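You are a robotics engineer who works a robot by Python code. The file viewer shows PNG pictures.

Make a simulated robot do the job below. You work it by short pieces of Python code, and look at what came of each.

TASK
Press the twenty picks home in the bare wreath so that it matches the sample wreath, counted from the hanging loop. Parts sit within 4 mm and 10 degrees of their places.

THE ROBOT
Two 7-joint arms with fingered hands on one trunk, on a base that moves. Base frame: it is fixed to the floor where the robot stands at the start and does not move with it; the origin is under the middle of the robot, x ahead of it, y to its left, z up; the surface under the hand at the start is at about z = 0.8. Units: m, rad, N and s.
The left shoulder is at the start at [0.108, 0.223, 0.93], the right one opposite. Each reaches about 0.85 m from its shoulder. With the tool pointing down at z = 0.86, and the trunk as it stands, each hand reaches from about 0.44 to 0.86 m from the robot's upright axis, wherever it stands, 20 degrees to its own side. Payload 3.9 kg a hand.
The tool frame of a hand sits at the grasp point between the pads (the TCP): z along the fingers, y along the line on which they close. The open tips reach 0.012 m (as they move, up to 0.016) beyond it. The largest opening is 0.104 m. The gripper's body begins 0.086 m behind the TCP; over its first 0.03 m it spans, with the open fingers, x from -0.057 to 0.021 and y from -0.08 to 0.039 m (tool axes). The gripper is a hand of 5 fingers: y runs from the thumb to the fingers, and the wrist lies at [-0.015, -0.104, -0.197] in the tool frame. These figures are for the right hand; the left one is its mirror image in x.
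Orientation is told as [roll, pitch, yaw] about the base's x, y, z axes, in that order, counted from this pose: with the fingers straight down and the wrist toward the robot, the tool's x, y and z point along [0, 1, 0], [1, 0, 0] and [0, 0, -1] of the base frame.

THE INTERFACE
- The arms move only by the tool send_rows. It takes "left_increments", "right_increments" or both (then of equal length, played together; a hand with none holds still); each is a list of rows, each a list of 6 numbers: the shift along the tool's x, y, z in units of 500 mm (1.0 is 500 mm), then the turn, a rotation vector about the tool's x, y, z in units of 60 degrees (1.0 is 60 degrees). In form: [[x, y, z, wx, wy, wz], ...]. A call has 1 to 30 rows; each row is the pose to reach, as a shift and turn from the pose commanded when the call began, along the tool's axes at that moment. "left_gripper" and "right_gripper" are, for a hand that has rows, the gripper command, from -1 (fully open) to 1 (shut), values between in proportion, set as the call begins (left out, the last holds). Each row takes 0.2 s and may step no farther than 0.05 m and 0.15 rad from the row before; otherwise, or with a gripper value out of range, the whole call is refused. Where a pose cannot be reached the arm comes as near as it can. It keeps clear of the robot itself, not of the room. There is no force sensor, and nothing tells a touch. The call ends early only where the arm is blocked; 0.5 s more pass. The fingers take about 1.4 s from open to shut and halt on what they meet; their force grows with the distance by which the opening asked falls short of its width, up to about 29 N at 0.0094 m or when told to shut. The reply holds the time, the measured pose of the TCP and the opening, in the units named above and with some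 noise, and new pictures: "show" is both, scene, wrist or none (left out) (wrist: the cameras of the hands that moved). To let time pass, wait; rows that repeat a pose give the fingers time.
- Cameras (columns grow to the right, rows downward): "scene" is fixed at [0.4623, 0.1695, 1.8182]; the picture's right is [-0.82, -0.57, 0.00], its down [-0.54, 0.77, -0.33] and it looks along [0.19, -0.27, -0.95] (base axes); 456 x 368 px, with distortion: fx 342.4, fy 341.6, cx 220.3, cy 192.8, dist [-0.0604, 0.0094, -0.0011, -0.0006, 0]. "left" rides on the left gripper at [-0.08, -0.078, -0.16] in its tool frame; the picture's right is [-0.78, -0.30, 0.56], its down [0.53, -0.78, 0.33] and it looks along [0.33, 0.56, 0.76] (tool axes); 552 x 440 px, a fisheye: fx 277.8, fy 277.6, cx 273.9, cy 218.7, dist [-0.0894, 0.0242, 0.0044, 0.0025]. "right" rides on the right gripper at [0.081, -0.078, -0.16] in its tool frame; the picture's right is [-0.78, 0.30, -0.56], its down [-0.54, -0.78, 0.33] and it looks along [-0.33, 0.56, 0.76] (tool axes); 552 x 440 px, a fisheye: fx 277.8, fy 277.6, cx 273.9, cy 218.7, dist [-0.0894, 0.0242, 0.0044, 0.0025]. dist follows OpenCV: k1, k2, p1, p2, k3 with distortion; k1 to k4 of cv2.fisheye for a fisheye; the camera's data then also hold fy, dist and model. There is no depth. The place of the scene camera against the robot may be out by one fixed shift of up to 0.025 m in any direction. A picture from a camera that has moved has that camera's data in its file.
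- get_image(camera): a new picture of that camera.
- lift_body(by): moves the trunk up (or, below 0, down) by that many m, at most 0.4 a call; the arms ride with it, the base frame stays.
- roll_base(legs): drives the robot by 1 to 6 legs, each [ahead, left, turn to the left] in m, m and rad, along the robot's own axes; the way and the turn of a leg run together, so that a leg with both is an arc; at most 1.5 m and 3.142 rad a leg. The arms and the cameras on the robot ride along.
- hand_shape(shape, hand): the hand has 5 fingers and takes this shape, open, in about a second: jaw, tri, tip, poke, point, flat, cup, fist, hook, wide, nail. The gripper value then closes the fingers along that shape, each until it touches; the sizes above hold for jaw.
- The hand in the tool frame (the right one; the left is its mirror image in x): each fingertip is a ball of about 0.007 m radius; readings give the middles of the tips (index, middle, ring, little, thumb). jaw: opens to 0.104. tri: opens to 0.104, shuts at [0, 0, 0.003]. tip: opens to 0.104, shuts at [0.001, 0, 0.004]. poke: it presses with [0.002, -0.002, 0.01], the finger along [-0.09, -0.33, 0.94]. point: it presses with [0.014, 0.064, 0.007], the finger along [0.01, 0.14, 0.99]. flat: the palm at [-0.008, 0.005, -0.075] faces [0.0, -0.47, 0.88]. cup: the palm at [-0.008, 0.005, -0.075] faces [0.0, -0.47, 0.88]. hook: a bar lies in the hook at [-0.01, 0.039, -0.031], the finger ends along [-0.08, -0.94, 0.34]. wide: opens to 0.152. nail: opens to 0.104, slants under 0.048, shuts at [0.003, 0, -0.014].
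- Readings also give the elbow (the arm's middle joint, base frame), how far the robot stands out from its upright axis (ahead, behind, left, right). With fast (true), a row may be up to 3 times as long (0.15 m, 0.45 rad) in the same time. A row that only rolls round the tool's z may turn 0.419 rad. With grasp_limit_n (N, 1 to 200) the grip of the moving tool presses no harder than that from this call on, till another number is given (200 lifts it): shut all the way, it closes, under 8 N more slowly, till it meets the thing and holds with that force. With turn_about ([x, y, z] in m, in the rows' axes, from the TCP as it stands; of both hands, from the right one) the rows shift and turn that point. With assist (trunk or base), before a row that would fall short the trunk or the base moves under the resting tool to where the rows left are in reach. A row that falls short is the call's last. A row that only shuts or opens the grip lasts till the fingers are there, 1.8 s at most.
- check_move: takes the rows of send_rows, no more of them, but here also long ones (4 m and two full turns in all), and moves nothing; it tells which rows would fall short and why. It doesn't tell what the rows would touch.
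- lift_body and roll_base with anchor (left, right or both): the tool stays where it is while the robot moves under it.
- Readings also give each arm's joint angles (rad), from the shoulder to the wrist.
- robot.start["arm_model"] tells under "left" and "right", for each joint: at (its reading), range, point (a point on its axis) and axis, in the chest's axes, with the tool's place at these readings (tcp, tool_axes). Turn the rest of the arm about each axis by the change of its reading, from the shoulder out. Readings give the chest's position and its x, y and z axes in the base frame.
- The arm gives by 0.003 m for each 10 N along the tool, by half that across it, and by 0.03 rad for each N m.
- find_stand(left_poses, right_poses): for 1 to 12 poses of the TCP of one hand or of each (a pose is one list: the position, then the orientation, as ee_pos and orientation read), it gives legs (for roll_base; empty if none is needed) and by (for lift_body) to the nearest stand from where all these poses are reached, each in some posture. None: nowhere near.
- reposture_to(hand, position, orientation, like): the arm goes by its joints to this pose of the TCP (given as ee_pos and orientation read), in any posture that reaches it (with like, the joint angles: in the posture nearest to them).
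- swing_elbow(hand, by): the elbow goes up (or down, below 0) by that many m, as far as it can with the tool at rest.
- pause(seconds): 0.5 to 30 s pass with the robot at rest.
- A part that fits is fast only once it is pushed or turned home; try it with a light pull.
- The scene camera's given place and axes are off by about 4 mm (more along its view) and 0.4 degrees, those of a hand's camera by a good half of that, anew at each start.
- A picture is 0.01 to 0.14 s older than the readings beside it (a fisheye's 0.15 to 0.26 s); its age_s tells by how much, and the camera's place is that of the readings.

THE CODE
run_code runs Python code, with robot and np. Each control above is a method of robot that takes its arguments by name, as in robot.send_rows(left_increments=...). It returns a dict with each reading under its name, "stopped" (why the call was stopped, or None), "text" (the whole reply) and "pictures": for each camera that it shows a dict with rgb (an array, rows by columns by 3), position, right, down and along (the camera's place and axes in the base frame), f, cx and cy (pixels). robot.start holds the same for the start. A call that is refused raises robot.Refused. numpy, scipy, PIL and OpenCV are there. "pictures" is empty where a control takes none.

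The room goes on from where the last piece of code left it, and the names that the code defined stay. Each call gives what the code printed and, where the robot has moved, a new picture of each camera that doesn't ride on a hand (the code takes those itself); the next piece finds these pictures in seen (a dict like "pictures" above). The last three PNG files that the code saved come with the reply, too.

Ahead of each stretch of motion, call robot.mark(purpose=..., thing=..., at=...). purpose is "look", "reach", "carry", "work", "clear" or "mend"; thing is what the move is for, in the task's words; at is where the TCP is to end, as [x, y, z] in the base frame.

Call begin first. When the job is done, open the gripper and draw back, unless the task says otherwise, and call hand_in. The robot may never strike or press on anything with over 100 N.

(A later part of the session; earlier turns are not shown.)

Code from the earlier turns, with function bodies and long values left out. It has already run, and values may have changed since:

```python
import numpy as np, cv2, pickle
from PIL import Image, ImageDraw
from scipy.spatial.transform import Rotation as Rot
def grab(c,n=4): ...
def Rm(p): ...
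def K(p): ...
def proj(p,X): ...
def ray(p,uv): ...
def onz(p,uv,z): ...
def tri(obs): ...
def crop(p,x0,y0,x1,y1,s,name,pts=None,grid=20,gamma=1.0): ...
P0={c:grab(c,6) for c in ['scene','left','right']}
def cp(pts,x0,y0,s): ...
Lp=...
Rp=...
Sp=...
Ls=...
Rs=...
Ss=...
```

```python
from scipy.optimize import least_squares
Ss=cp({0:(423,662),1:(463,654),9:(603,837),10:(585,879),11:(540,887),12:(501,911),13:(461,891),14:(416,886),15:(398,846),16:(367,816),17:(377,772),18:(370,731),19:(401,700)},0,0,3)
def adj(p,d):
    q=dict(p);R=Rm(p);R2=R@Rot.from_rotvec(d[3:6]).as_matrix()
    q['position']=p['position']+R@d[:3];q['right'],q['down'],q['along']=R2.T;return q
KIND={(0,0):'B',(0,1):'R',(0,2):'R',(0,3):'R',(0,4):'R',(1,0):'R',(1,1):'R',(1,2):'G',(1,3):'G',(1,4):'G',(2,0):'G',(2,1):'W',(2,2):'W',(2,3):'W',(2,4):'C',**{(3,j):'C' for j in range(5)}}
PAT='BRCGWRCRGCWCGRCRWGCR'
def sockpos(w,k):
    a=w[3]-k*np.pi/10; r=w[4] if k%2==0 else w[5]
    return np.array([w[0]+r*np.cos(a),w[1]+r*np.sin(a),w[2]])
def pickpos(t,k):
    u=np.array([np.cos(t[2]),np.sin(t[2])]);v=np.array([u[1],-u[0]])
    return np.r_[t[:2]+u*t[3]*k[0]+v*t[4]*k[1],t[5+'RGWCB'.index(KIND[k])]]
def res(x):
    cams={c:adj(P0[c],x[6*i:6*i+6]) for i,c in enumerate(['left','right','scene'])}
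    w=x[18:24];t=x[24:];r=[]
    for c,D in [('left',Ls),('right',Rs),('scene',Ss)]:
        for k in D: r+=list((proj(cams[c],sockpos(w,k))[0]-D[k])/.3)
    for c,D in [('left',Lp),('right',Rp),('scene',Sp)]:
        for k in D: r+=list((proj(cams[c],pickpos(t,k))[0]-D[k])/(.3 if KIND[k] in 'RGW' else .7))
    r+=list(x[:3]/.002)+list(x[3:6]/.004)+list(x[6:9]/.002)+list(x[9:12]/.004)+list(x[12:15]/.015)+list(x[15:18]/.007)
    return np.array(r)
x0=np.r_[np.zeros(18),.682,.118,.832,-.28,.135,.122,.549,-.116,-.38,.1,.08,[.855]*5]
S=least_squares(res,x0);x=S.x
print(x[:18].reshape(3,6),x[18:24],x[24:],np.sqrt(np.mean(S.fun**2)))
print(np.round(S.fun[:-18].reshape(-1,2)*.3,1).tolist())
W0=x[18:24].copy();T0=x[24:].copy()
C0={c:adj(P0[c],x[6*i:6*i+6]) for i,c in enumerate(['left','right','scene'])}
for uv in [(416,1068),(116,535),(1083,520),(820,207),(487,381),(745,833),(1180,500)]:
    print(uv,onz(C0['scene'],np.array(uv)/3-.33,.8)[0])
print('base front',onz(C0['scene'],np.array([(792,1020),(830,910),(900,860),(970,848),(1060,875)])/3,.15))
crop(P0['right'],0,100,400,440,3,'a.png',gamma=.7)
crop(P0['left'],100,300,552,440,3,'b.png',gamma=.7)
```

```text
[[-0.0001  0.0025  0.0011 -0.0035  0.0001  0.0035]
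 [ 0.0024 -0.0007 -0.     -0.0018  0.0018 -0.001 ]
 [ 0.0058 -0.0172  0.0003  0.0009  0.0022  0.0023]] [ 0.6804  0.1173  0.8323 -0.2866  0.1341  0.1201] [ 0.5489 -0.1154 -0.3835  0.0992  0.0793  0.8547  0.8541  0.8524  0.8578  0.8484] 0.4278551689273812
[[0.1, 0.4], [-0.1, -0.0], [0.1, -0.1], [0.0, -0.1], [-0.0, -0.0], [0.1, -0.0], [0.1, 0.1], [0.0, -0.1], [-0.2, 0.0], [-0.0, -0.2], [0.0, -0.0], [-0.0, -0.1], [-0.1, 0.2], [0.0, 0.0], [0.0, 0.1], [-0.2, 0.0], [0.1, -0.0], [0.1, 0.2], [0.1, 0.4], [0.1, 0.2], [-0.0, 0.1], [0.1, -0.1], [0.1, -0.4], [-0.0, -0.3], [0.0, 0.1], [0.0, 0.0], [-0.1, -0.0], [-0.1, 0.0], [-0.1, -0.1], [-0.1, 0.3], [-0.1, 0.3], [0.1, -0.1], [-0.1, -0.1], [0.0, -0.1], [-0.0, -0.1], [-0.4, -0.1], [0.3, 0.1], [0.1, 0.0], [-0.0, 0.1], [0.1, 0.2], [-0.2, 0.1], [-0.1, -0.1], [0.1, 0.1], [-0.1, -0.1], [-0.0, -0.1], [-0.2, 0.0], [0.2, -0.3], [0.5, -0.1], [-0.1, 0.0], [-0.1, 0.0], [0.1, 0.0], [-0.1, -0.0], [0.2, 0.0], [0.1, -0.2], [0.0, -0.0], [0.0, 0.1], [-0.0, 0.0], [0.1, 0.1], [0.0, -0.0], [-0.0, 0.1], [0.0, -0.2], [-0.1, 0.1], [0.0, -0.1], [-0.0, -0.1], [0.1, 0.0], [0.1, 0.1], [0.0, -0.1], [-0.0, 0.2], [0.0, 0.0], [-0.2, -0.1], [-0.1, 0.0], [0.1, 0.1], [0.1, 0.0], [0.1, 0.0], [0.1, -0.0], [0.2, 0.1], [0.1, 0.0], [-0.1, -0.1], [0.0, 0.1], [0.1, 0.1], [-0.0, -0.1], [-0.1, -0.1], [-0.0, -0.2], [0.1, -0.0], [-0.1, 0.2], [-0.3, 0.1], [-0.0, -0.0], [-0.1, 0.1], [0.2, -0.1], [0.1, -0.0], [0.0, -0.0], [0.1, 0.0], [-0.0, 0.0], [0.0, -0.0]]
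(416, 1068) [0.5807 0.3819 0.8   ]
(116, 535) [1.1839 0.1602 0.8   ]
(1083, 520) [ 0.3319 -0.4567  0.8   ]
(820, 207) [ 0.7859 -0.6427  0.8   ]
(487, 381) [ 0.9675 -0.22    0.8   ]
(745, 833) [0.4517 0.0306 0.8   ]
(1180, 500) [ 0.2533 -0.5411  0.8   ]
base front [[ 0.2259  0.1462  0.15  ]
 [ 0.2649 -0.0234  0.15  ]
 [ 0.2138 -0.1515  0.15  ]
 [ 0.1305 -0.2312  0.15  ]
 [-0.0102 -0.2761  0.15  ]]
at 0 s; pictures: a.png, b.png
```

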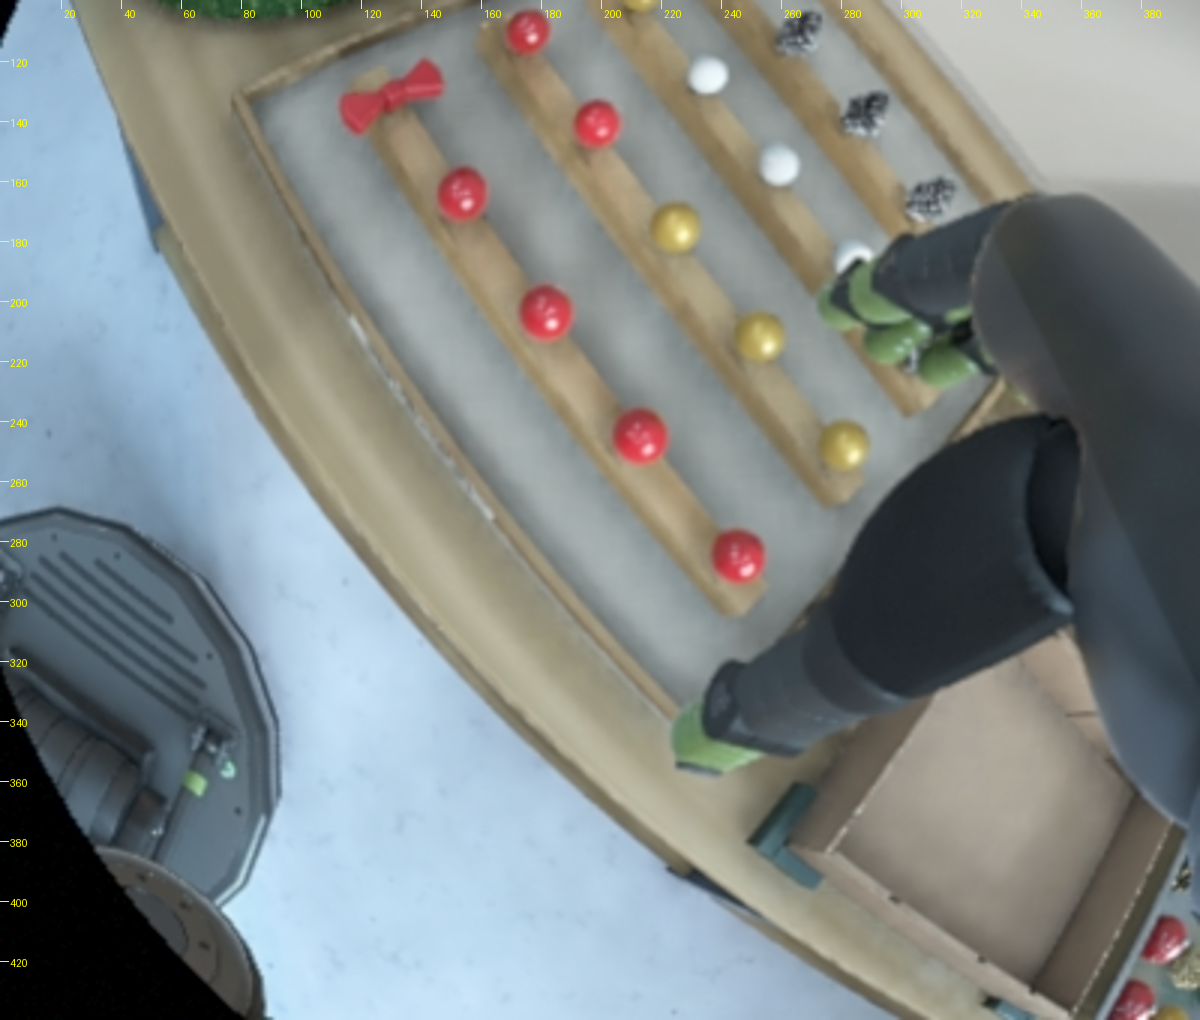

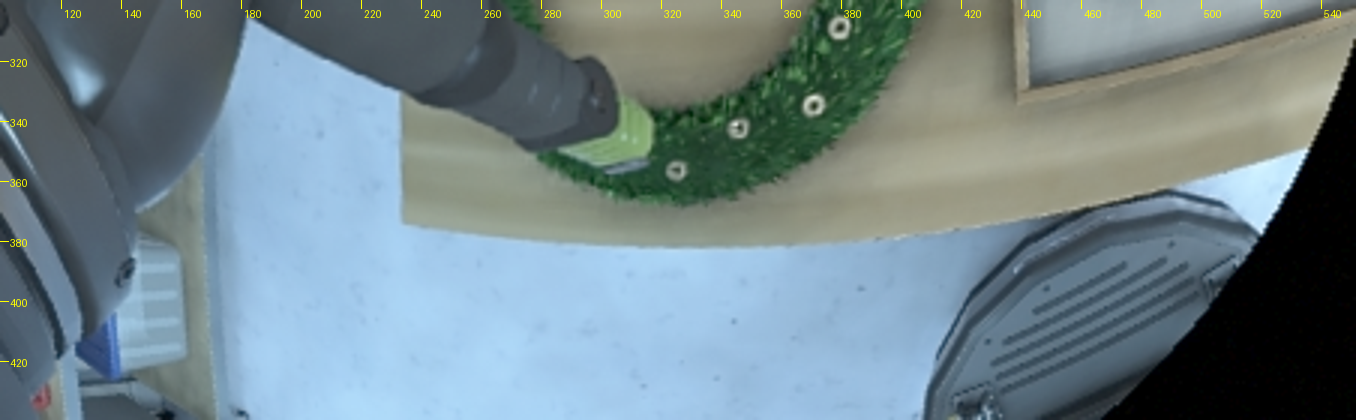

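```python
AM=robot.start['arm_model']
R0=np.array([[0,1,0],[1,0,0],[0,0,-1.]]).T
def Rof(o): return Rot.from_euler('xyz',o).as_matrix()@R0
def fk(h,q,jac=False):
    m=AM[h];R=np.eye(3);t=np.zeros(3);ax=[];pt=[]
    for i in range(7):
        a=np.array(m['axis'][i]);a=a/np.linalg.norm(a);p=np.array(m['point'][i])
        ax.append(R@a);pt.append(R@p+t)
        Ri=cv2.Rodrigues(a*(q[i]-m['at'][i]))[0]
        t=t+R@(p-Ri@p);R=R@Ri
    X=R@np.array(m['tcp'])+t;Rt=R@np.array(m['tool_axes']).T
    if jac:
        J=np.array([np.r_[np.cross(a,X-p),a] for a,p in zip(ax,pt)]).T
        return X,Rt,J,np.array(pt)
    return X,Rt
CH=np.array(robot.start['chest position']);CA=np.array(robot.start['chest axes']).T
for h in ['left','right']:
    X,Rt=fk(h,robot.start[h+'_joint angles']);print(CH+CA@X,(CA@Rt).T)
def ik(h,X,R,q0,st=(0,0,0),it=60):
    Rb=Rot.from_euler('z',st[2]).as_matrix()
    Xc=CA.T@(Rb.T@(np.array(X)-[st[0],st[1],0])-CH);Rc=CA.T@Rb.T@R
    rg=np.array(AM[h]['range']);mid=rg.mean(1);hw=(rg[:,1]-rg[:,0])/2;q=np.array(q0,float)
    for i in range(it):
        x,r,J,pt=fk(h,q,True);e=np.r_[Xc-x,cv2.Rodrigues(Rc@r.T)[0][:,0]*.2];J[3:]*=.2
        Ji=J.T@np.linalg.inv(J@J.T+1e-4*np.eye(6))
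        n=(q-mid)/hw;g=-(n**7)*.3*(i<it-10)
        dq=Ji@e+(np.eye(7)-Ji@J)@g;dq*=min(1,.3/max(abs(dq).max(),1e-9));q=np.clip(q+dq,rg[:,0],rg[:,1])
    return q,np.linalg.norm(e),np.min(np.minimum(q-rg[:,0],rg[:,1]-q)),Rb@(CH+CA@pt[3])+[st[0],st[1],0]
qr=robot.start['right_joint angles'];ql=robot.start['left_joint angles']
import time;t=time.time()
for h,st,q0 in [('right',(0.13,0.05,-0.1),qr),('right',(.15,.1,-0.34),qr),('left',(0.0,-0.3,-0.5),ql)]:
  print(h,st)
  for nm,X in [('p00',pickpos(T0,(0,0))),('p04',pickpos(T0,(0,4))),('p30',pickpos(T0,(3,0))),('p34',pickpos(T0,(3,4)))]+[(f's{k}',sockpos(W0,k)+[0,0,.02]) for k in (0,4,10,14,18)]:
    s=''
    for y in range(-90,91,30):
        q,e,m,el=ik(h,X,Rof([0,0,np.radians(y)]),q0,st,40);s+=f' {y}:'+(f'{m:.2f}' if e<.002 else '----')
    print(nm,s)
print(time.time()-t)
```

```text
[0.6092 0.0509 1.0904] [[ 0.0012  1.     -0.0001]
 [ 1.     -0.0012  0.0014]
 [ 0.0014 -0.0001 -1.    ]]
[ 0.3645 -0.3277  1.0714] [[-0.0005  1.     -0.0005]
 [ 1.      0.0005  0.0003]
 [ 0.0003 -0.0005 -1.    ]]
right (0.13, 0.05, -0.1)
p00  -90:---- -60:---- -30:0.00 0:0.10 30:0.15 60:0.30 90:0.36
p04  -90:0.11 -60:0.02 -30:0.06 0:0.20 30:0.33 60:0.22 90:0.06
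p30  -90:---- -60:---- -30:---- 0:0.03 30:0.05 60:---- 90:----
p34  -90:0.20 -60:0.35 -30:0.46 0:0.54 30:0.44 60:---- 90:----
s0  -90:---- -60:---- -30:---- 0:---- 30:---- 60:---- 90:----
s4  -90:---- -60:---- -30:---- 0:---- 30:---- 60:---- 90:----
s10  -90:---- -60:---- -30:---- 0:---- 30:---- 60:---- 90:----
s14  -90:---- -60:---- -30:---- 0:---- 30:---- 60:---- 90:----
s18  -90:---- -60:---- -30:---- 0:---- 30:---- 60:---- 90:----
right (0.15, 0.1, -0.34)
p00  -90:---- -60:---- -30:---- 0:0.11 30:0.21 60:0.23 90:0.15
p04  -90:0.27 -60:0.19 -30:0.23 0:0.37 30:0.48 60:0.51 90:0.29
p30  -90:---- -60:---- -30:---- 0:---- 30:---- 60:---- 90:----
p34  -90:---- -60:0.10 -30:0.19 0:0.20 30:---- 60:---- 90:----
s0  -90:---- -60:---- -30:---- 0:---- 30:---- 60:---- 90:----
s4  -90:---- -60:---- -30:---- 0:---- 30:---- 60:---- 90:----
s10  -90:---- -60:---- -30:---- 0:---- 30:---- 60:---- 90:----
s14  -90:---- -60:---- -30:---- 0:---- 30:---- 60:---- 90:----
s18  -90:---- -60:---- -30:---- 0:---- 30:---- 60:---- 90:----
left (0.0, -0.3, -0.5)
p00  -90:0.30 -60:0.45 -30:0.26 0:0.14 30:---- 60:---- 90:----
p04  -90:0.27 -60:0.14 -30:0.12 0:0.22 30:0.24 60:0.13 90:0.00
p30  -90:---- -60:0.50 -30:0.61 0:0.51 30:0.35 60:0.20 90:----
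p34  -90:0.53 -60:0.63 -30:0.56 0:0.41 30:0.26 60:---- 90:----
s0  -90:---- -60:---- -30:0.49 0:0.62 30:0.51 60:0.31 90:0.19
s4  -90:0.14 -60:0.55 -30:0.79 0:0.71 30:0.30 60:---- 90:----
s10  -90:---- -60:0.36 -30:0.41 0:0.33 30:0.33 60:0.35 90:0.31
s14  -90:---- -60:---- -30:0.27 0:0.74 30:0.69 60:0.52 90:0.14
s18  -90:---- -60:---- -30:---- 0:0.56 30:0.60 60:0.43 90:----
6.8675878047943115
at 0 s; pictures: none, as the robot has not moved
```

```python
def rodb(a,th):
    Kx=np.array([[0,-a[2],a[1]],[a[2],0,-a[0]],[-a[1],a[0],0]])
    return np.eye(3)+np.sin(th)[:,None,None]*Kx+(1-np.cos(th))[:,None,None]*(Kx@Kx)
def fkb(h,q):
    m=AM[h];n=len(q);R=np.tile(np.eye(3),(n,1,1));t=np.zeros((n,3));ax=[];pt=[]
    for i in range(7):
        a=np.array(m['axis'][i]);a=a/np.linalg.norm(a);p=np.array(m['point'][i])
        ax.append(R@a);pt.append(R@p+t);Ri=rodb(a,q[:,i]-m['at'][i])
        t=t+np.einsum('nij,nj->ni',R,p-Ri@p);R=R@Ri
    X=R@np.array(m['tcp'])+t;Rt=R@np.array(m['tool_axes']).T
    ax=np.stack(ax,1);pt=np.stack(pt,1)
    J=np.concatenate([np.cross(ax,X[:,None]-pt),ax*.2],2).transpose(0,2,1)
    return X,Rt,J,pt
def ikb(h,Xc,Rc,q0,it=50):
    rg=np.array(AM[h]['range']);mid=rg.mean(1);hw=(rg[:,1]-rg[:,0])/2;q=np.tile(np.array(q0,float),(len(Xc),1))
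    for i in range(it):
        x,r,J,pt=fkb(h,q);e=np.c_[Xc-x,Rot.from_matrix(Rc@r.transpose(0,2,1)).as_rotvec()*.2]
        Jt=J.transpose(0,2,1);Ji=Jt@np.linalg.inv(J@Jt+1e-4*np.eye(6))
        n=(q-mid)/hw;g=-(n**7)*.3*(i<it-8)
        dq=np.einsum('nij,nj->ni',Ji,e)+np.einsum('nij,nj->ni',np.eye(7)-Ji@J,g)
        dq*=np.minimum(1,.3/np.maximum(abs(dq).max(1),1e-9))[:,None];q=np.clip(q+dq,rg[:,0],rg[:,1])
    m=np.minimum(q-rg[:,0],rg[:,1]-q).min(1);e=np.linalg.norm(e,axis=1)
    return q,np.where(e<.002,m,-e*10),pt
YW=np.arange(-105,106,15)
def table(h,st,pts,q0):
    Rb=Rot.from_euler('z',st[2]).as_matrix()
    Xc=np.array([CA.T@(Rb.T@(X-[st[0],st[1],0])-CH) for X in pts for y in YW])
    Rc=np.array([CA.T@Rb.T@Rof([0,0,np.radians(y)]) for y in YW]*len(pts))
    return ikb(h,Xc,Rc,q0,35)[1].reshape(len(pts),len(YW))
pk=[(0,0),(0,4),(3,0),(3,4),(0,2)];sk=[0,3,5,7,10,13,15,17]
pts=[pickpos(T0,k)+[0,0,.02] for k in pk]+[sockpos(W0,k)+[0,0,.04] for k in sk]
def score(M):
    s=[M[i].max() for i in range(len(pk))]
    for i,k in enumerate(sk):
        a=np.degrees(W0[3])-18*k;d=abs((YW-a+90)%180-90);s.append(M[len(pk)+i][d<=30].max())
    return np.array(s)
nT=np.array([np.cos(-.34),np.sin(-.34)]);vT=np.array([-nT[1],nT[0]])
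t=time.time();out=[]
for h,vs,hs,q0 in [('right',[.1,.2,.3,.4],[-.6,-.3,0,.3],[1.3,.8,.5,1.4,.5,-1.6,0]),('left',[-.3,-.2,-.1,0],[-1,-.7,-.4,-.1],ql)]:
  for u in [.04,.10]:
    for v in vs:
      for hd in hs:
        b=u*nT+v*vT;s=score(table(h,(b[0],b[1],hd),pts,q0));out.append((s.min(),h,u,v,hd,s.round(2)))
for o in sorted(out,key=lambda o:-o[0])[:16]:print(o)
print(time.time()-t)
print(onz(C0['left'],[(168,380),(172,440),(165,350)],0.0),onz(C0['left'],[(168,380),(172,440),(165,350)],0.8))
```

```text
(np.float64(0.3213480268901019), 'right', 0.1, 0.3, -0.3, array([0.43, 0.35, 0.42, 0.47, 0.43, 0.39, 0.36, 0.53, 0.42, 0.32, 0.53, 0.49, 0.48]))
(np.float64(0.30781490450113624), 'left', 0.04, -0.2, -0.7, array([0.62, 0.51, 0.57, 0.62, 0.46, 0.58, 0.67, 0.33, 0.38, 0.31, 0.4 , 0.56, 0.66]))
(np.float64(0.29400449675508544), 'right', 0.04, 0.2, 0, array([0.47, 0.44, 0.4 , 0.48, 0.32, 0.29, 0.36, 0.5 , 0.46, 0.35, 0.52, 0.53, 0.5 ]))
(np.float64(0.27230726352345114), 'right', 0.1, 0.2, 0, array([0.37, 0.33, 0.41, 0.38, 0.28, 0.32, 0.41, 0.49, 0.27, 0.32, 0.56, 0.55, 0.52]))
(np.float64(0.2718811036416031), 'right', 0.1, 0.1, 0, array([0.44, 0.27, 0.42, 0.4 , 0.36, 0.3 , 0.44, 0.53, 0.45, 0.39, 0.36, 0.31, 0.32]))
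(np.float64(0.25765894126584565), 'left', 0.1, -0.2, -0.4, array([0.45, 0.57, 0.59, 0.46, 0.47, 0.56, 0.51, 0.26, 0.29, 0.52, 0.5 , 0.33, 0.53]))
(np.float64(0.24887580239113927), 'left', 0.1, -0.3, -0.7, array([0.44, 0.25, 0.54, 0.56, 0.28, 0.62, 0.56, 0.41, 0.25, 0.3 , 0.39, 0.65, 0.66]))
(np.float64(0.23898050529755155), 'right', 0.04, 0.1, 0, array([0.47, 0.29, 0.43, 0.39, 0.48, 0.36, 0.37, 0.51, 0.54, 0.39, 0.34, 0.27, 0.24]))
(np.float64(0.209860247269972), 'right', 0.1, 0.1, 0.3, array([0.37, 0.27, 0.43, 0.4 , 0.22, 0.23, 0.43, 0.48, 0.21, 0.31, 0.54, 0.51, 0.47]))
(np.float64(0.20809581760448337), 'left', 0.04, -0.1, -0.7, array([0.46, 0.59, 0.58, 0.55, 0.49, 0.6 , 0.72, 0.51, 0.21, 0.27, 0.45, 0.48, 0.63]))
(np.float64(0.20174223624038848), 'right', 0.1, 0.2, -0.3, array([0.46, 0.36, 0.44, 0.45, 0.44, 0.32, 0.39, 0.55, 0.52, 0.42, 0.26, 0.21, 0.2 ]))
(np.float64(0.18845596171407109), 'right', 0.04, 0.1, 0.3, array([0.43, 0.31, 0.39, 0.41, 0.27, 0.19, 0.39, 0.49, 0.38, 0.31, 0.51, 0.48, 0.45]))
(np.float64(0.17586969053278967), 'left', 0.1, -0.2, -0.7, array([0.35, 0.32, 0.54, 0.58, 0.29, 0.73, 0.64, 0.38, 0.25, 0.18, 0.37, 0.5 , 0.64]))
(np.float64(0.17235562480657318), 'right', 0.04, 0.2, 0.3, array([0.3 , 0.5 , 0.4 , 0.46, 0.26, 0.28, 0.34, 0.49, 0.27, 0.17, 0.51, 0.5 , 0.47]))
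(np.float64(0.11428244852218805), 'right', 0.1, 0.3, 0, array([0.31, 0.45, 0.4 , 0.47, 0.27, 0.37, 0.35, 0.44, 0.2 , 0.11, 0.54, 0.54, 0.51]))
(np.float64(0.10609086506992882), 'left', 0.1, -0.3, -0.4, array([0.65, 0.46, 0.59, 0.62, 0.43, 0.6 , 0.43, 0.11, 0.53, 0.56, 0.13, 0.47, 0.61]))
9.929748296737671
[[0.7376 1.8506 0.    ]
 [0.1974 2.0572 0.    ]
 [0.9871 1.7938 0.    ]] [[0.6062 0.6441 0.8   ]
 [0.4124 0.7182 0.8   ]
 [0.6956 0.6237 0.8   ]]
at 0 s; pictures: none, as the robot has not moved
```

```python
rs=[robot.get_image(camera='right') for _ in range(12)]
print(rs[0].keys())
print(rs[0]['text'])
for k in ['position','along','right']:
    a=np.array([r['pictures']['right'][k] for r in rs]);print(k,a.mean(0),a.std(0))
if 'right_ee_pos' in rs[0]:
  for k in ['right_ee_pos','right_orientation','right_fingertips','right_joint angles','robot x, y, heading']:
    a=np.array([r[k] for r in rs]);print(k,a.mean(0),a.std(0))
SL=cp({0:(287,185),1:(408,176),3:(645,196),4:(783,234),5:(826,359),7:(864,598),8:(861,731),10:(672,888),12:(430,904),13:(335,826),15:(188,679),16:(121,588),17:(145,482),19:(224,290)},190,0,6)
SS=cp({0:(213,322),1:(264,319),3:(351,328),4:(396,339),5:(412,382),7:(427,454),8:(429,495),10:(373,557),12:(289,581),13:(250,563),15:(182,519),16:(146,487),17:(154,442),19:(187,363)},0,0,3)
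SX={k:tri([(C0['left'],SL[k]),(C0['scene'],SS[k])])[0] for k in SL}
for k in SX:print(k,SX[k])
q0=[1.3,.8,.5,1.4,.5,-1.6,0]
allp=[pickpos(T0,k)+[0,0,.02] for k in pk]+[sockpos(W0,k)+[0,0,.04] for k in range(20)]
print(YW)
for st in [(0.15,0.18,-0.1),(0.13,0.2,-0.15)]:
    M=table('right',st,allp,q0);print(st,np.dot(st[:2],nT))
    for nm,m in zip(pk+list(range(20)),M):print(str(nm).ljust(7),' '.join(f'{a:.2f}' if a>0 else '----' for a in m[4:]))
```

```text
dict_keys(['stopped', 'text', 'taken', 'pictures'])
taken
position [ 0.2906 -0.2482  1.2286] [0. 0. 0.]
along [ 0.555  -0.3311 -0.7631] [0. 0. 0.]
right [ 0.2987 -0.7768  0.5544] [0. 0. 0.]
0 [ 1.0539 -0.0282  1.0876]
1 [ 1.0314 -0.0586  1.0717]
3 [ 0.9861 -0.1063  1.0369]
4 [ 0.9598 -0.1289  1.0131]
5 [ 0.9361 -0.1127  0.9824]
7 [ 0.9048 -0.0769  0.925 ]
8 [ 0.8888 -0.051   0.8961]
10 [0.9017 0.0277 0.875 ]
12 [0.9426 0.0964 0.8964]
13 [0.97   0.1056 0.9263]
15 [1.019  0.1127 0.9811]
16 [1.0459 0.1102 1.0133]
17 [1.0544 0.0772 1.0351]
19 [1.0574 0.0107 1.0707]
[-105  -90  -75  -60  -45  -30  -15    0   15   30   45   60   75   90  105]
(0.15, 0.18, -0.1) 0.08138552324390534
(0, 0)  0.11 0.08 0.07 0.10 0.15 0.22 0.31 0.40 0.41 0.34 0.26
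(0, 4)  0.18 0.25 0.28 0.28 0.25 0.18 0.09 ---- ---- 0.08 ----
(3, 0)  0.07 0.20 0.31 0.38 0.40 0.39 0.33 0.17 ---- ---- ----
(3, 4)  0.36 0.40 0.42 0.41 ---- ---- ---- ---- ---- ---- ----
(0, 2)  0.02 0.13 0.18 0.25 0.33 0.33 0.30 0.25 0.21 0.12 ----
0       ---- 0.04 0.22 0.32 0.41 0.46 0.48 0.47 0.42 0.32 0.09
1       ---- 0.08 0.27 0.35 0.42 0.47 0.49 0.48 0.44 0.35 0.23
2       ---- 0.16 0.30 0.37 0.43 0.48 0.49 0.48 0.43 0.35 0.24
3       ---- 0.23 0.34 0.40 0.45 0.49 0.50 0.49 0.45 0.39 0.30
4       ---- 0.26 0.35 0.41 0.46 0.49 0.51 0.50 0.46 0.40 0.31
5       ---- 0.26 0.35 0.38 0.40 0.45 0.52 0.51 0.48 0.43 0.36
6       ---- 0.26 0.26 0.24 0.26 0.30 0.37 0.46 0.49 0.45 0.38
7       ---- 0.27 0.24 0.21 0.21 0.25 0.30 0.38 0.48 0.48 0.42
8       ---- 0.27 0.20 0.16 0.15 0.17 0.21 0.28 0.37 0.47 0.46
9       ---- 0.25 0.30 0.24 0.22 0.23 0.26 0.33 0.41 0.51 0.49
10      ---- 0.22 0.34 0.30 0.27 0.26 0.29 0.34 0.42 0.51 0.52
11      ---- ---- 0.35 0.42 0.41 0.40 0.42 0.48 0.56 0.56 0.52
12      ---- ---- 0.34 0.42 0.48 0.52 0.55 0.58 0.59 0.57 0.53
13      ---- ---- 0.33 0.42 0.47 0.51 0.55 0.57 0.58 0.56 0.50
14      ---- 0.14 0.32 0.40 0.45 0.50 0.51 0.51 0.49 0.46 0.42
15      ---- 0.19 0.31 0.38 0.44 0.49 0.52 0.51 0.49 0.45 0.39
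16      0.00 0.17 0.27 0.35 0.43 0.45 0.46 0.45 0.42 0.37 0.27
17      ---- 0.13 0.24 0.34 0.42 0.48 0.51 0.50 0.47 0.41 0.29
18      ---- 0.11 0.23 0.33 0.42 0.48 0.51 0.49 0.44 0.35 ----
19      ---- 0.06 0.22 0.32 0.41 0.46 0.50 0.49 0.45 0.36 0.20
(0.13, 0.2, -0.15) 0.05586068809052212
(0, 0)  0.14 0.18 0.18 0.20 0.26 0.34 0.43 0.45 0.39 0.32 0.24
(0, 4)  0.20 0.27 0.30 0.30 0.26 0.20 0.12 0.03 ---- ---- ----
(3, 0)  0.21 0.28 0.36 0.41 0.43 0.41 ---- ---- ---- ---- ----
(3, 4)  0.52 0.49 0.09 ---- ---- ---- ---- ---- ---- ---- ----
(0, 2)  0.11 0.23 0.28 0.35 0.40 0.40 0.39 0.35 0.20 0.09 ----
0       ---- 0.11 0.24 0.35 0.43 0.47 0.49 0.46 0.38 ---- ----
1       ---- 0.08 0.25 0.35 0.42 0.47 0.48 0.46 0.40 0.29 0.09
2       ---- 0.13 0.28 0.36 0.43 0.47 0.48 0.45 0.40 0.29 0.14
3       ---- 0.23 0.33 0.39 0.45 0.48 0.50 0.48 0.43 0.35 0.24
4       ---- 0.27 0.36 0.41 0.46 0.49 0.50 0.49 0.44 0.37 0.27
5       ---- 0.28 0.37 0.42 0.47 0.50 0.52 0.51 0.47 0.41 0.33
6       ---- 0.28 0.35 0.34 0.36 0.41 0.49 0.52 0.48 0.43 0.36
7       ---- 0.28 0.32 0.30 0.31 0.35 0.41 0.50 0.51 0.46 0.40
8       ---- 0.29 0.26 0.23 0.23 0.25 0.31 0.39 0.48 0.49 0.43
9       ---- 0.28 0.35 0.30 0.29 0.30 0.35 0.42 0.51 0.52 0.46
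10      ---- 0.26 0.36 0.35 0.32 0.33 0.36 0.43 0.51 0.54 0.49
11      ---- 0.15 0.36 0.43 0.47 0.47 0.50 0.56 0.57 0.54 0.49
12      ---- 0.07 0.36 0.43 0.48 0.52 0.56 0.58 0.58 0.56 0.50
13      ---- 0.16 0.35 0.42 0.47 0.51 0.55 0.57 0.55 0.52 0.48
14      ---- 0.22 0.31 0.38 0.43 0.47 0.48 0.47 0.45 0.41 0.35
15      0.03 0.21 0.30 0.38 0.44 0.46 0.47 0.46 0.43 0.38 0.30
16      0.07 0.18 0.27 0.33 0.38 0.40 0.40 0.38 0.34 0.26 0.03
17      0.05 0.16 0.27 0.36 0.43 0.44 0.44 0.42 0.37 0.27 ----
18      0.10 0.18 0.28 0.38 0.42 0.43 0.42 0.39 0.31 ---- ----
19      0.00 0.12 0.25 0.35 0.43 0.49 0.51 0.49 0.42 0.21 ----
at 0 s; pictures: none, as the robot has not moved
```

```python
from scipy.spatial.transform import Slerp
from scipy.interpolate import PchipInterpolator
CMD={h:[np.array(robot.start[h+'_ee_pos']),Rof([0,0,0])] for h in ['left','right']}
LOG=[];LAST={'r':robot.start}
def Ry(deg): return Rof([0,0,np.radians(deg)])
def rows_of(h,poses):
    p0,r0=CMD[h]
    return [[float(a) for a in np.r_[r0.T@(p-p0)/.5,Rot.from_matrix(r0.T@r).as_rotvec()/(np.pi/3)]] for p,r in poses]
def path(h,wps,R1=None,v=.044,w=.13,acc=.016,vend=None,rot_span=(0,1),rnd=.03):
    """poses along a polyline with rounded corners, eased at both ends"""
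    p0,r0=CMD[h];R1=r0 if R1 is None else R1
    pts=[p0]+[np.array(a,float) for a in wps];D=[pts[0]]
    for i in range(1,len(pts)-1):
        a,b,c=pts[i-1:i+2];la,lc=np.linalg.norm(a-b),np.linalg.norm(c-b)
        if la<1e-6 or lc<1e-6: continue
        rr=rnd[i-1] if np.ndim(rnd) else rnd
        A=b+(a-b)/la*min(rr,la*(.5 if i>1 else .9));C=b+(c-b)/lc*min(rr,lc*(.5 if i<len(pts)-2 else .9))
        for t in np.linspace(0,1,9):D.append((1-t)**2*A+2*t*(1-t)*b+t*t*C)
    D.append(pts[-1]);D=np.array(D);s=np.r_[0,np.cumsum(np.linalg.norm(np.diff(D,axis=0),axis=1))];L=s[-1]
    rv=Rot.from_matrix(R1@r0.T).as_rotvec();ang=np.linalg.norm(rv)
    if L<1e-6:
        n=max(1,int(np.ceil(ang/w)));return [(pts[-1],Rot.from_rotvec(rv*(i+1)/n).as_matrix()@r0) for i in range(n)]
    if ang>1e-4: v=min(v,w*L*(rot_span[1]-rot_span[0])/ang)
    g=np.linspace(0,L,400);ve=.004 if vend is None else vend
    sp=np.minimum(v,np.minimum(np.sqrt(.004**2+2*acc*g),np.sqrt(ve**2+2*acc*(L-g))))
    T=np.r_[0,np.cumsum(np.diff(g)/(.5*(sp[1:]+sp[:-1])))];n=max(1,int(np.ceil(T[-1])))
    si=np.interp(np.arange(1,n+1)*T[-1]/n,T,g);out=[]
    for a in si:
        f=np.clip((a/L-rot_span[0])/(rot_span[1]-rot_span[0]),0,1)
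        out.append((np.array([np.interp(a,s,D[:,k]) for k in range(3)]),Rot.from_rotvec(rv*f).as_matrix()@r0))
    return out
def send(h,poses,grip=None,**kw):
    a={h+'_increments':rows_of(h,poses)}
    if grip is not None:a[h+'_gripper']=float(grip)
    r=robot.send_rows(**a,**kw);CMD[h]=[poses[-1][0].copy(),poses[-1][1].copy()];LAST['r']=r
    LOG.append((h,CMD[h][0].copy(),CMD[h][1].copy(),np.array(r[h+'_ee_pos']),Rof(r[h+'_orientation']),r[h+'_grip_width'],r['time_s']))
    if r['stopped']: print('STOPPED',r['stopped'])
    return r
def check(h,poses): return robot.check_move(**{h+'_increments':rows_of(h,poses)})['text']
def show(h='right'):
    r=LAST['r'];print('t',r['time_s'],'pos',r[h+'_ee_pos'],'ori',r[h+'_orientation'],'w',r[h+'_grip_width'],'cmd',CMD[h][0],'q',r[h+'_joint angles'])
def mount(c,r):
    p=P0[c];Rt=Rof(r[c+'_orientation']);return Rt.T@(p['position']-r[c+'_ee_pos']),Rt.T@Rm(p)
MT={c:mount(c,robot.start) for c in ['left','right']};print(MT)
def simcam(c,pos,R):
    q=dict(P0[c]);q['position']=pos+R@MT[c][0];q['right'],q['down'],q['along']=(R@MT[c][1]).T;return q
ST=(0.15,0.17,-0.12);Rb=Rot.from_euler('z',ST[2]).as_matrix()
for pos,y in [((.72,.45,.87),-60),((.70,.45,.87),-45),((.73,.46,.85),-50)]:
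    q=simcam('left',np.array(pos),Ry(y));print(pos,y,q['position'],proj(q,[sockpos(W0,k) for k in (0,3,5,7,10,13,15,17)]).round().tolist())
    pl=Rb.T@(np.array(pos)-[ST[0],ST[1],0]);print(pl,ik('left',pos,Ry(y),ql,ST))
    ps=path('left',[[.57,.26,1.04],pl],Rb.T@Ry(y),rnd=.1);print(len(ps),check('left',ps))
```

```text
{'left': (array([-0.0822, -0.0774, -0.1614]), array([[-0.7772,  0.5339,  0.333 ],
       [-0.296 , -0.7773,  0.5552],
       [ 0.5552,  0.3329,  0.7622]])), 'right': (array([ 0.0814, -0.0769, -0.158 ]), array([[-0.7757, -0.5363, -0.3327],
       [ 0.297 , -0.7754,  0.5573],
       [-0.5568,  0.3335,  0.7608]]))}
(0.72, 0.45, 0.87) -60 [0.6101 0.476  1.0314] [[274.0, 46.0], [320.0, 10.0], [358.0, -2.0], [395.0, -1.0], [435.0, 26.0], [382.0, 71.0], [323.0, 86.0], [283.0, 79.0]]
[0.5324 0.3462 0.87  ] (array([ 1.7522,  1.2328, -0.9032,  1.6669,  1.8614, -1.5025, -0.4459]), np.float64(2.5438405243138006e-16), np.float64(0.5046655780889946), array([0.4429, 0.6647, 0.9202]))
12 every row is in reach
left fingertips at the last pose, as now bent (base frame): [[0.562, 0.297, 0.869], [0.576, 0.307, 0.868], [0.59, 0.316, 0.872], [0.6, 0.327, 0.891], [0.496, 0.394, 0.87]]
(0.7, 0.45, 0.87) -45 [0.5871 0.4466 1.0314] [[315.0, 26.0], [370.0, -3.0], [412.0, -8.0], [451.0, 1.0], [485.0, 42.0], [415.0, 78.0], [352.0, 80.0], [316.0, 63.0]]
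[0.5125 0.3438 0.87  ] (array([ 1.6404,  1.3166, -0.7762,  1.8557,  1.7341, -1.4484, -0.116 ]), np.float64(1.2412670766236366e-16), np.float64(0.5587534395370337), array([0.4167, 0.6776, 0.916 ]))
12 every row is in reach
left fingertips at the last pose, as now bent (base frame): [[0.554, 0.304, 0.869], [0.565, 0.317, 0.868], [0.576, 0.33, 0.872], [0.583, 0.343, 0.891], [0.465, 0.381, 0.87]]
(0.73, 0.46, 0.85) -50 [0.6173 0.4665 1.0114] [[308.0, 17.0], [361.0, -13.0], [402.0, -21.0], [442.0, -16.0], [483.0, 18.0], [420.0, 55.0], [355.0, 62.0], [314.0, 50.0]]
[0.5411 0.3573 0.85  ] (array([ 1.6186,  1.2571, -0.8062,  1.7152,  1.7438, -1.437 , -0.3009]), np.float64(1.9279638981753172e-16), np.float64(0.5700864889551003), array([0.4333, 0.6692, 0.9078]))
12 every row is in reach
left fingertips at the last pose, as now bent (base frame): [[0.579, 0.314, 0.849], [0.591, 0.326, 0.848], [0.603, 0.338, 0.852], [0.612, 0.351, 0.871], [0.497, 0.399, 0.85]]
at 0 s; pictures: scene
```

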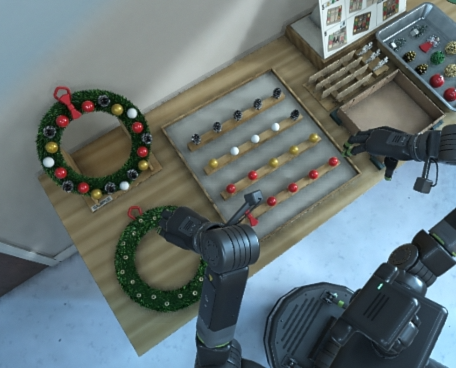

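```python
for pos,o in [((.75,.42,.88),(0,-25,-45)),((.74,.42,.88),(-10,-25,-45)),((.73,.42,.88),(-15,-20,-40)),((.73,.41,.88),(-15,-25,-50))]:
    R=Rof(np.radians(o));q=simcam('left',np.array(pos),R);print(pos,o,q['position'],proj(q,[sockpos(W0,k) for k in (0,3,5,7,10,13,15,17)]).round().tolist())
    pl=Rb.T@(np.array(pos)-[ST[0],ST[1],0]);print(pl,ik('left',pos,R,ql,ST))
    ps=path('left',[[.58,.26,1.04],pl],Rb.T@R,rnd=.1);print(len(ps),check('left',ps))
```

```text
(0.75, 0.42, 0.88) (0, -25, -45) [0.594  0.4597 0.9935] [[384.0, 97.0], [434.0, 67.0], [471.0, 58.0], [507.0, 61.0], [544.0, 92.0], [479.0, 138.0], [417.0, 146.0], [383.0, 132.0]]
[0.5658 0.32   0.88  ] (array([ 1.043 ,  1.2513, -0.2125,  1.8856,  1.708 , -1.0596, -0.2292]), np.float64(1.9675159943996247e-16), np.float64(0.6276496345886864), array([0.4034, 0.6753, 0.8591]))
11 every row is in reach
left fingertips at the last pose, as now bent (base frame): [[0.604, 0.283, 0.904], [0.615, 0.296, 0.903], [0.625, 0.309, 0.907], [0.626, 0.328, 0.923], [0.524, 0.353, 0.855]]
(0.74, 0.42, 0.88) (-10, -25, -45) [0.6012 0.484  1.0043] [[370.0, 119.0], [422.0, 96.0], [458.0, 92.0], [491.0, 98.0], [522.0, 130.0], [460.0, 164.0], [401.0, 167.0], [368.0, 151.0]]
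[0.5558 0.3188 0.88  ] (array([ 1.0136,  1.1503, -0.1038,  1.7894,  1.8129, -1.2145, -0.2632]), np.float64(2.1544120232613906e-16), np.float64(0.72389858418845), array([0.4177, 0.662 , 0.8342]))
11 every row is in reach
left fingertips at the last pose, as now bent (base frame): [[0.593, 0.282, 0.905], [0.606, 0.293, 0.901], [0.617, 0.307, 0.903], [0.62, 0.327, 0.916], [0.514, 0.352, 0.855]]
(0.73, 0.42, 0.88) (-15, -20, -40) [0.6036 0.4769 1.02  ] [[371.0, 113.0], [425.0, 97.0], [462.0, 98.0], [495.0, 110.0], [521.0, 149.0], [456.0, 175.0], [397.0, 169.0], [365.0, 148.0]]
[0.5459 0.3176 0.88  ] (array([ 1.0682,  1.1873, -0.1669,  1.7986,  1.8116, -1.2513, -0.1221]), np.float64(8.886119947416683e-17), np.float64(0.7146614528550301), array([0.4166, 0.6666, 0.8472]))
11 every row is in reach
left fingertips at the last pose, as now bent (base frame): [[0.588, 0.283, 0.9], [0.599, 0.295, 0.896], [0.609, 0.309, 0.896], [0.614, 0.33, 0.908], [0.499, 0.348, 0.86]]
(0.73, 0.41, 0.88) (-15, -25, -50) [0.6079 0.4969 1.0078] [[342.0, 135.0], [394.0, 113.0], [430.0, 109.0], [462.0, 114.0], [492.0, 144.0], [433.0, 177.0], [375.0, 181.0], [341.0, 166.0]]
[0.5471 0.3077 0.88  ] (array([ 1.0656,  1.0835, -0.1176,  1.7113,  1.9069, -1.3293, -0.3269]), np.float64(2.3263411494723067e-16), np.float64(0.6778355936383011), array([0.4342, 0.6501, 0.8245]))
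11 every row is in reach
left fingertips at the last pose, as now bent (base frame): [[0.581, 0.267, 0.905], [0.594, 0.277, 0.901], [0.607, 0.289, 0.901], [0.614, 0.309, 0.912], [0.508, 0.344, 0.855]]
at 0 s; pictures: scene
```

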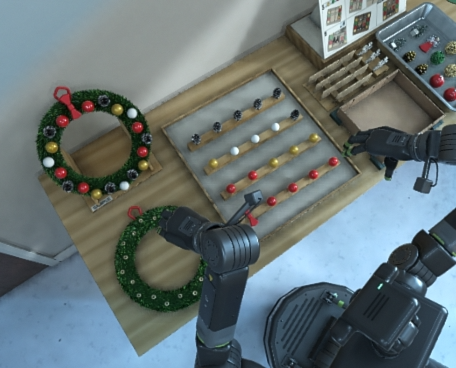

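```python
pos=np.array((.73,.405,.885));R=Rof(np.radians((-10,-25,-48)))
pl=Rb.T@(pos-[ST[0],ST[1],0])
robot.mark(purpose='clear',thing='left hand, out of the way of the bare wreath',at=pl.tolist())
r=send('left',path('left',[[.58,.25,1.04],pl],Rb.T@R,rnd=.1));print(r['text'])
P1={c:grab(c,4) for c in ['scene','left','right']}
for c in P1: print(c,P1[c]['position'],P1[c]['along'])
crop(P1['left'],0,0,552,440,2,'a.png',grid=50)
crop(P1['scene'],90,180,250,340,6,'b.png')
```

```text
time_s: 3.4
left_ee_pos: [0.5468, 0.3035, 0.8873]
left_orientation: [-0.17, -0.436, -0.714]
left_grip_width: 0.1037
left_shape: jaw
left_fingertips: [[-0.0066, 0.0582, 0.0025], [0.011, 0.0599, 0.0043], [0.0273, 0.0602, 0.0001], [0.0427, 0.0576, -0.018], [0.0002, -0.0589, 0.002]]
left_joint angles: [1.246, 1.344, -0.482, 1.824, 2.026, -1.026, -0.332]
left_elbow: [0.1827, 0.5425, 0.8892]
right_ee_pos: [0.3668, -0.3274, 1.0712]
right_orientation: [0.0, 0.003, 0.0]
right_grip_width: 0.1039
right_shape: jaw
right_fingertips: [[0.0066, 0.0583, 0.0036], [-0.011, 0.0591, 0.0032], [-0.0279, 0.0589, -0.0001], [-0.0438, 0.0563, -0.0184], [-0.0002, -0.058, 0.0015]]
right_joint angles: [0.764, 2.164, 0.476, 1.929, 2.175, -1.531, 0.56]
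right_elbow: [0.0486, -0.4888, 1.11]
left joints allow a turn about the tool's z of: [2.618, -3.491]
trunk travel left (down, up): [-0.075, 0.316]
robot x, y, heading: [0.0006, -0.0008, 0.004]
stands out: [0.623, 0.453, 0.61, 0.569]
chest position: [0.0713, -0.0, 0.943]
chest axes: [[0.937, -0.0001, -0.3494], [0.0, 1.0, -0.0003], [0.3494, 0.0003, 0.937]]
scene [0.4623 0.1695 1.8182] [ 0.1874 -0.2667 -0.9454]
left [0.4043 0.3566 1.0105] [ 0.7683 -0.4016 -0.4984]
right [ 0.2894 -0.2471  1.2307] [ 0.5543 -0.3333 -0.7627]
at 3 s; pictures: scene, a.png, b.png
```

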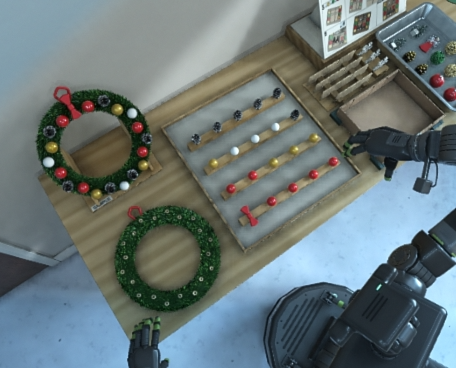

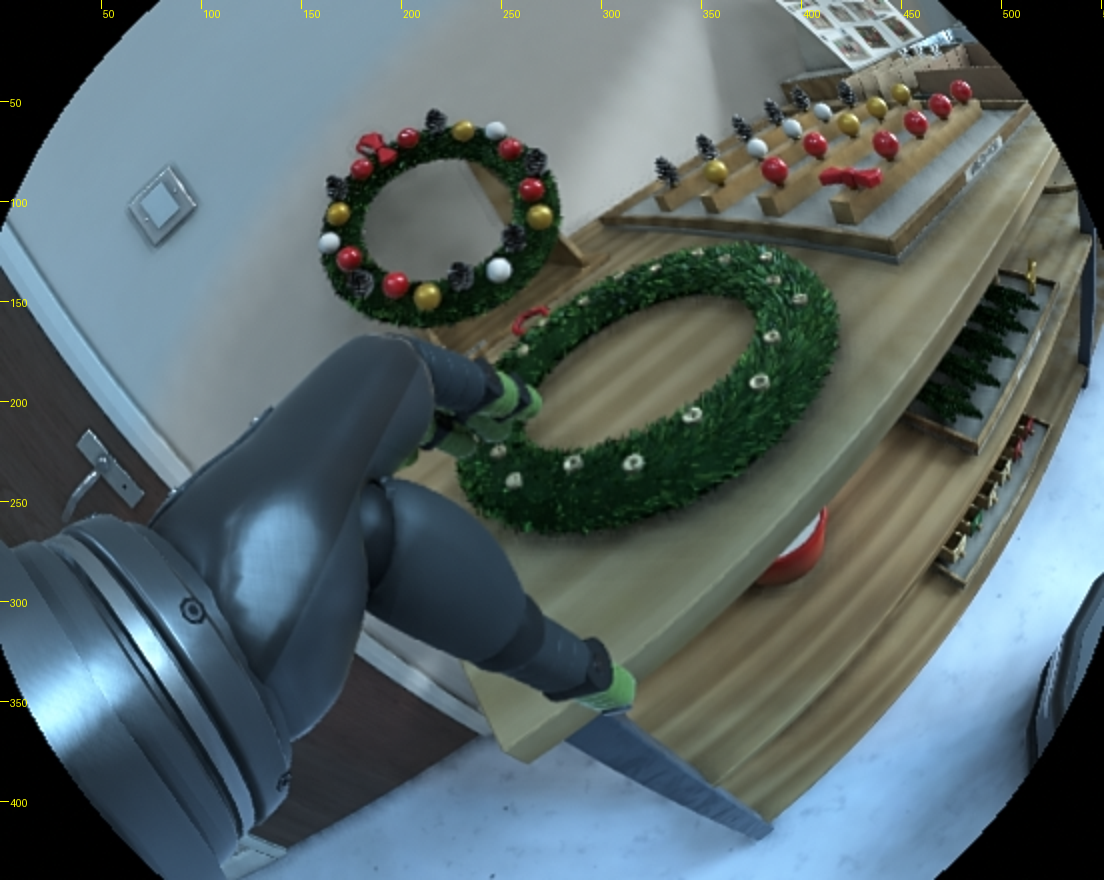

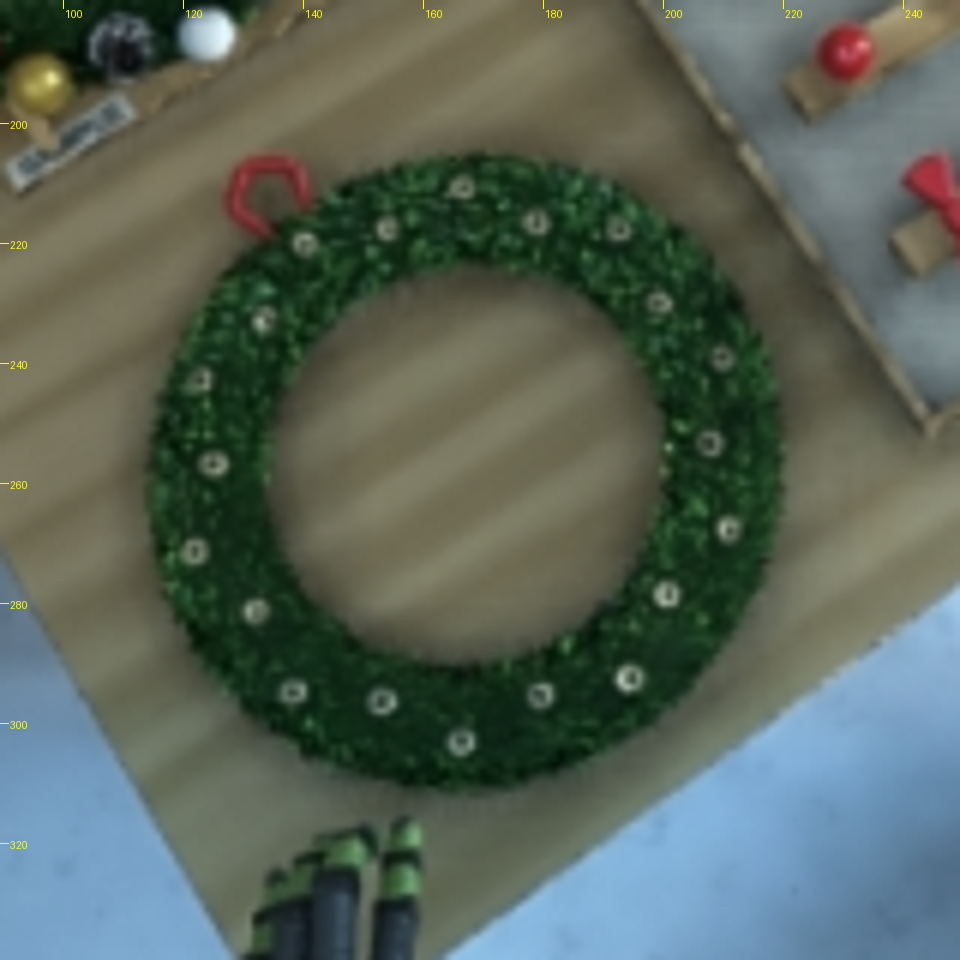

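```python
crop(P0['left'],90,320,250,440,7,'a.png',gamma=.7)
crop(P1['left'],310,20,510,130,6,'b.png',gamma=.8)
crop(P1['left'],150,40,300,175,7,'c.png',gamma=.7)
a=cv2.cvtColor(P0['right']['rgb'],cv2.COLOR_RGB2GRAY).astype(np.float32)[20:200,60:300];b=cv2.cvtColor(P1['right']['rgb'],cv2.COLOR_RGB2GRAY).astype(np.float32)[20:200,60:300]
print(cv2.phaseCorrelate(a,b),proj(P1['right'],pickpos(T0,(0,0)))-proj(P0['right'],pickpos(T0,(0,0))))
```

```text
((0.27663833258550596, 0.1926134591918327), 0.9878293026818169) [[0.3752 0.0366]]
at 3 s; pictures: a.png, b.png, c.png
```

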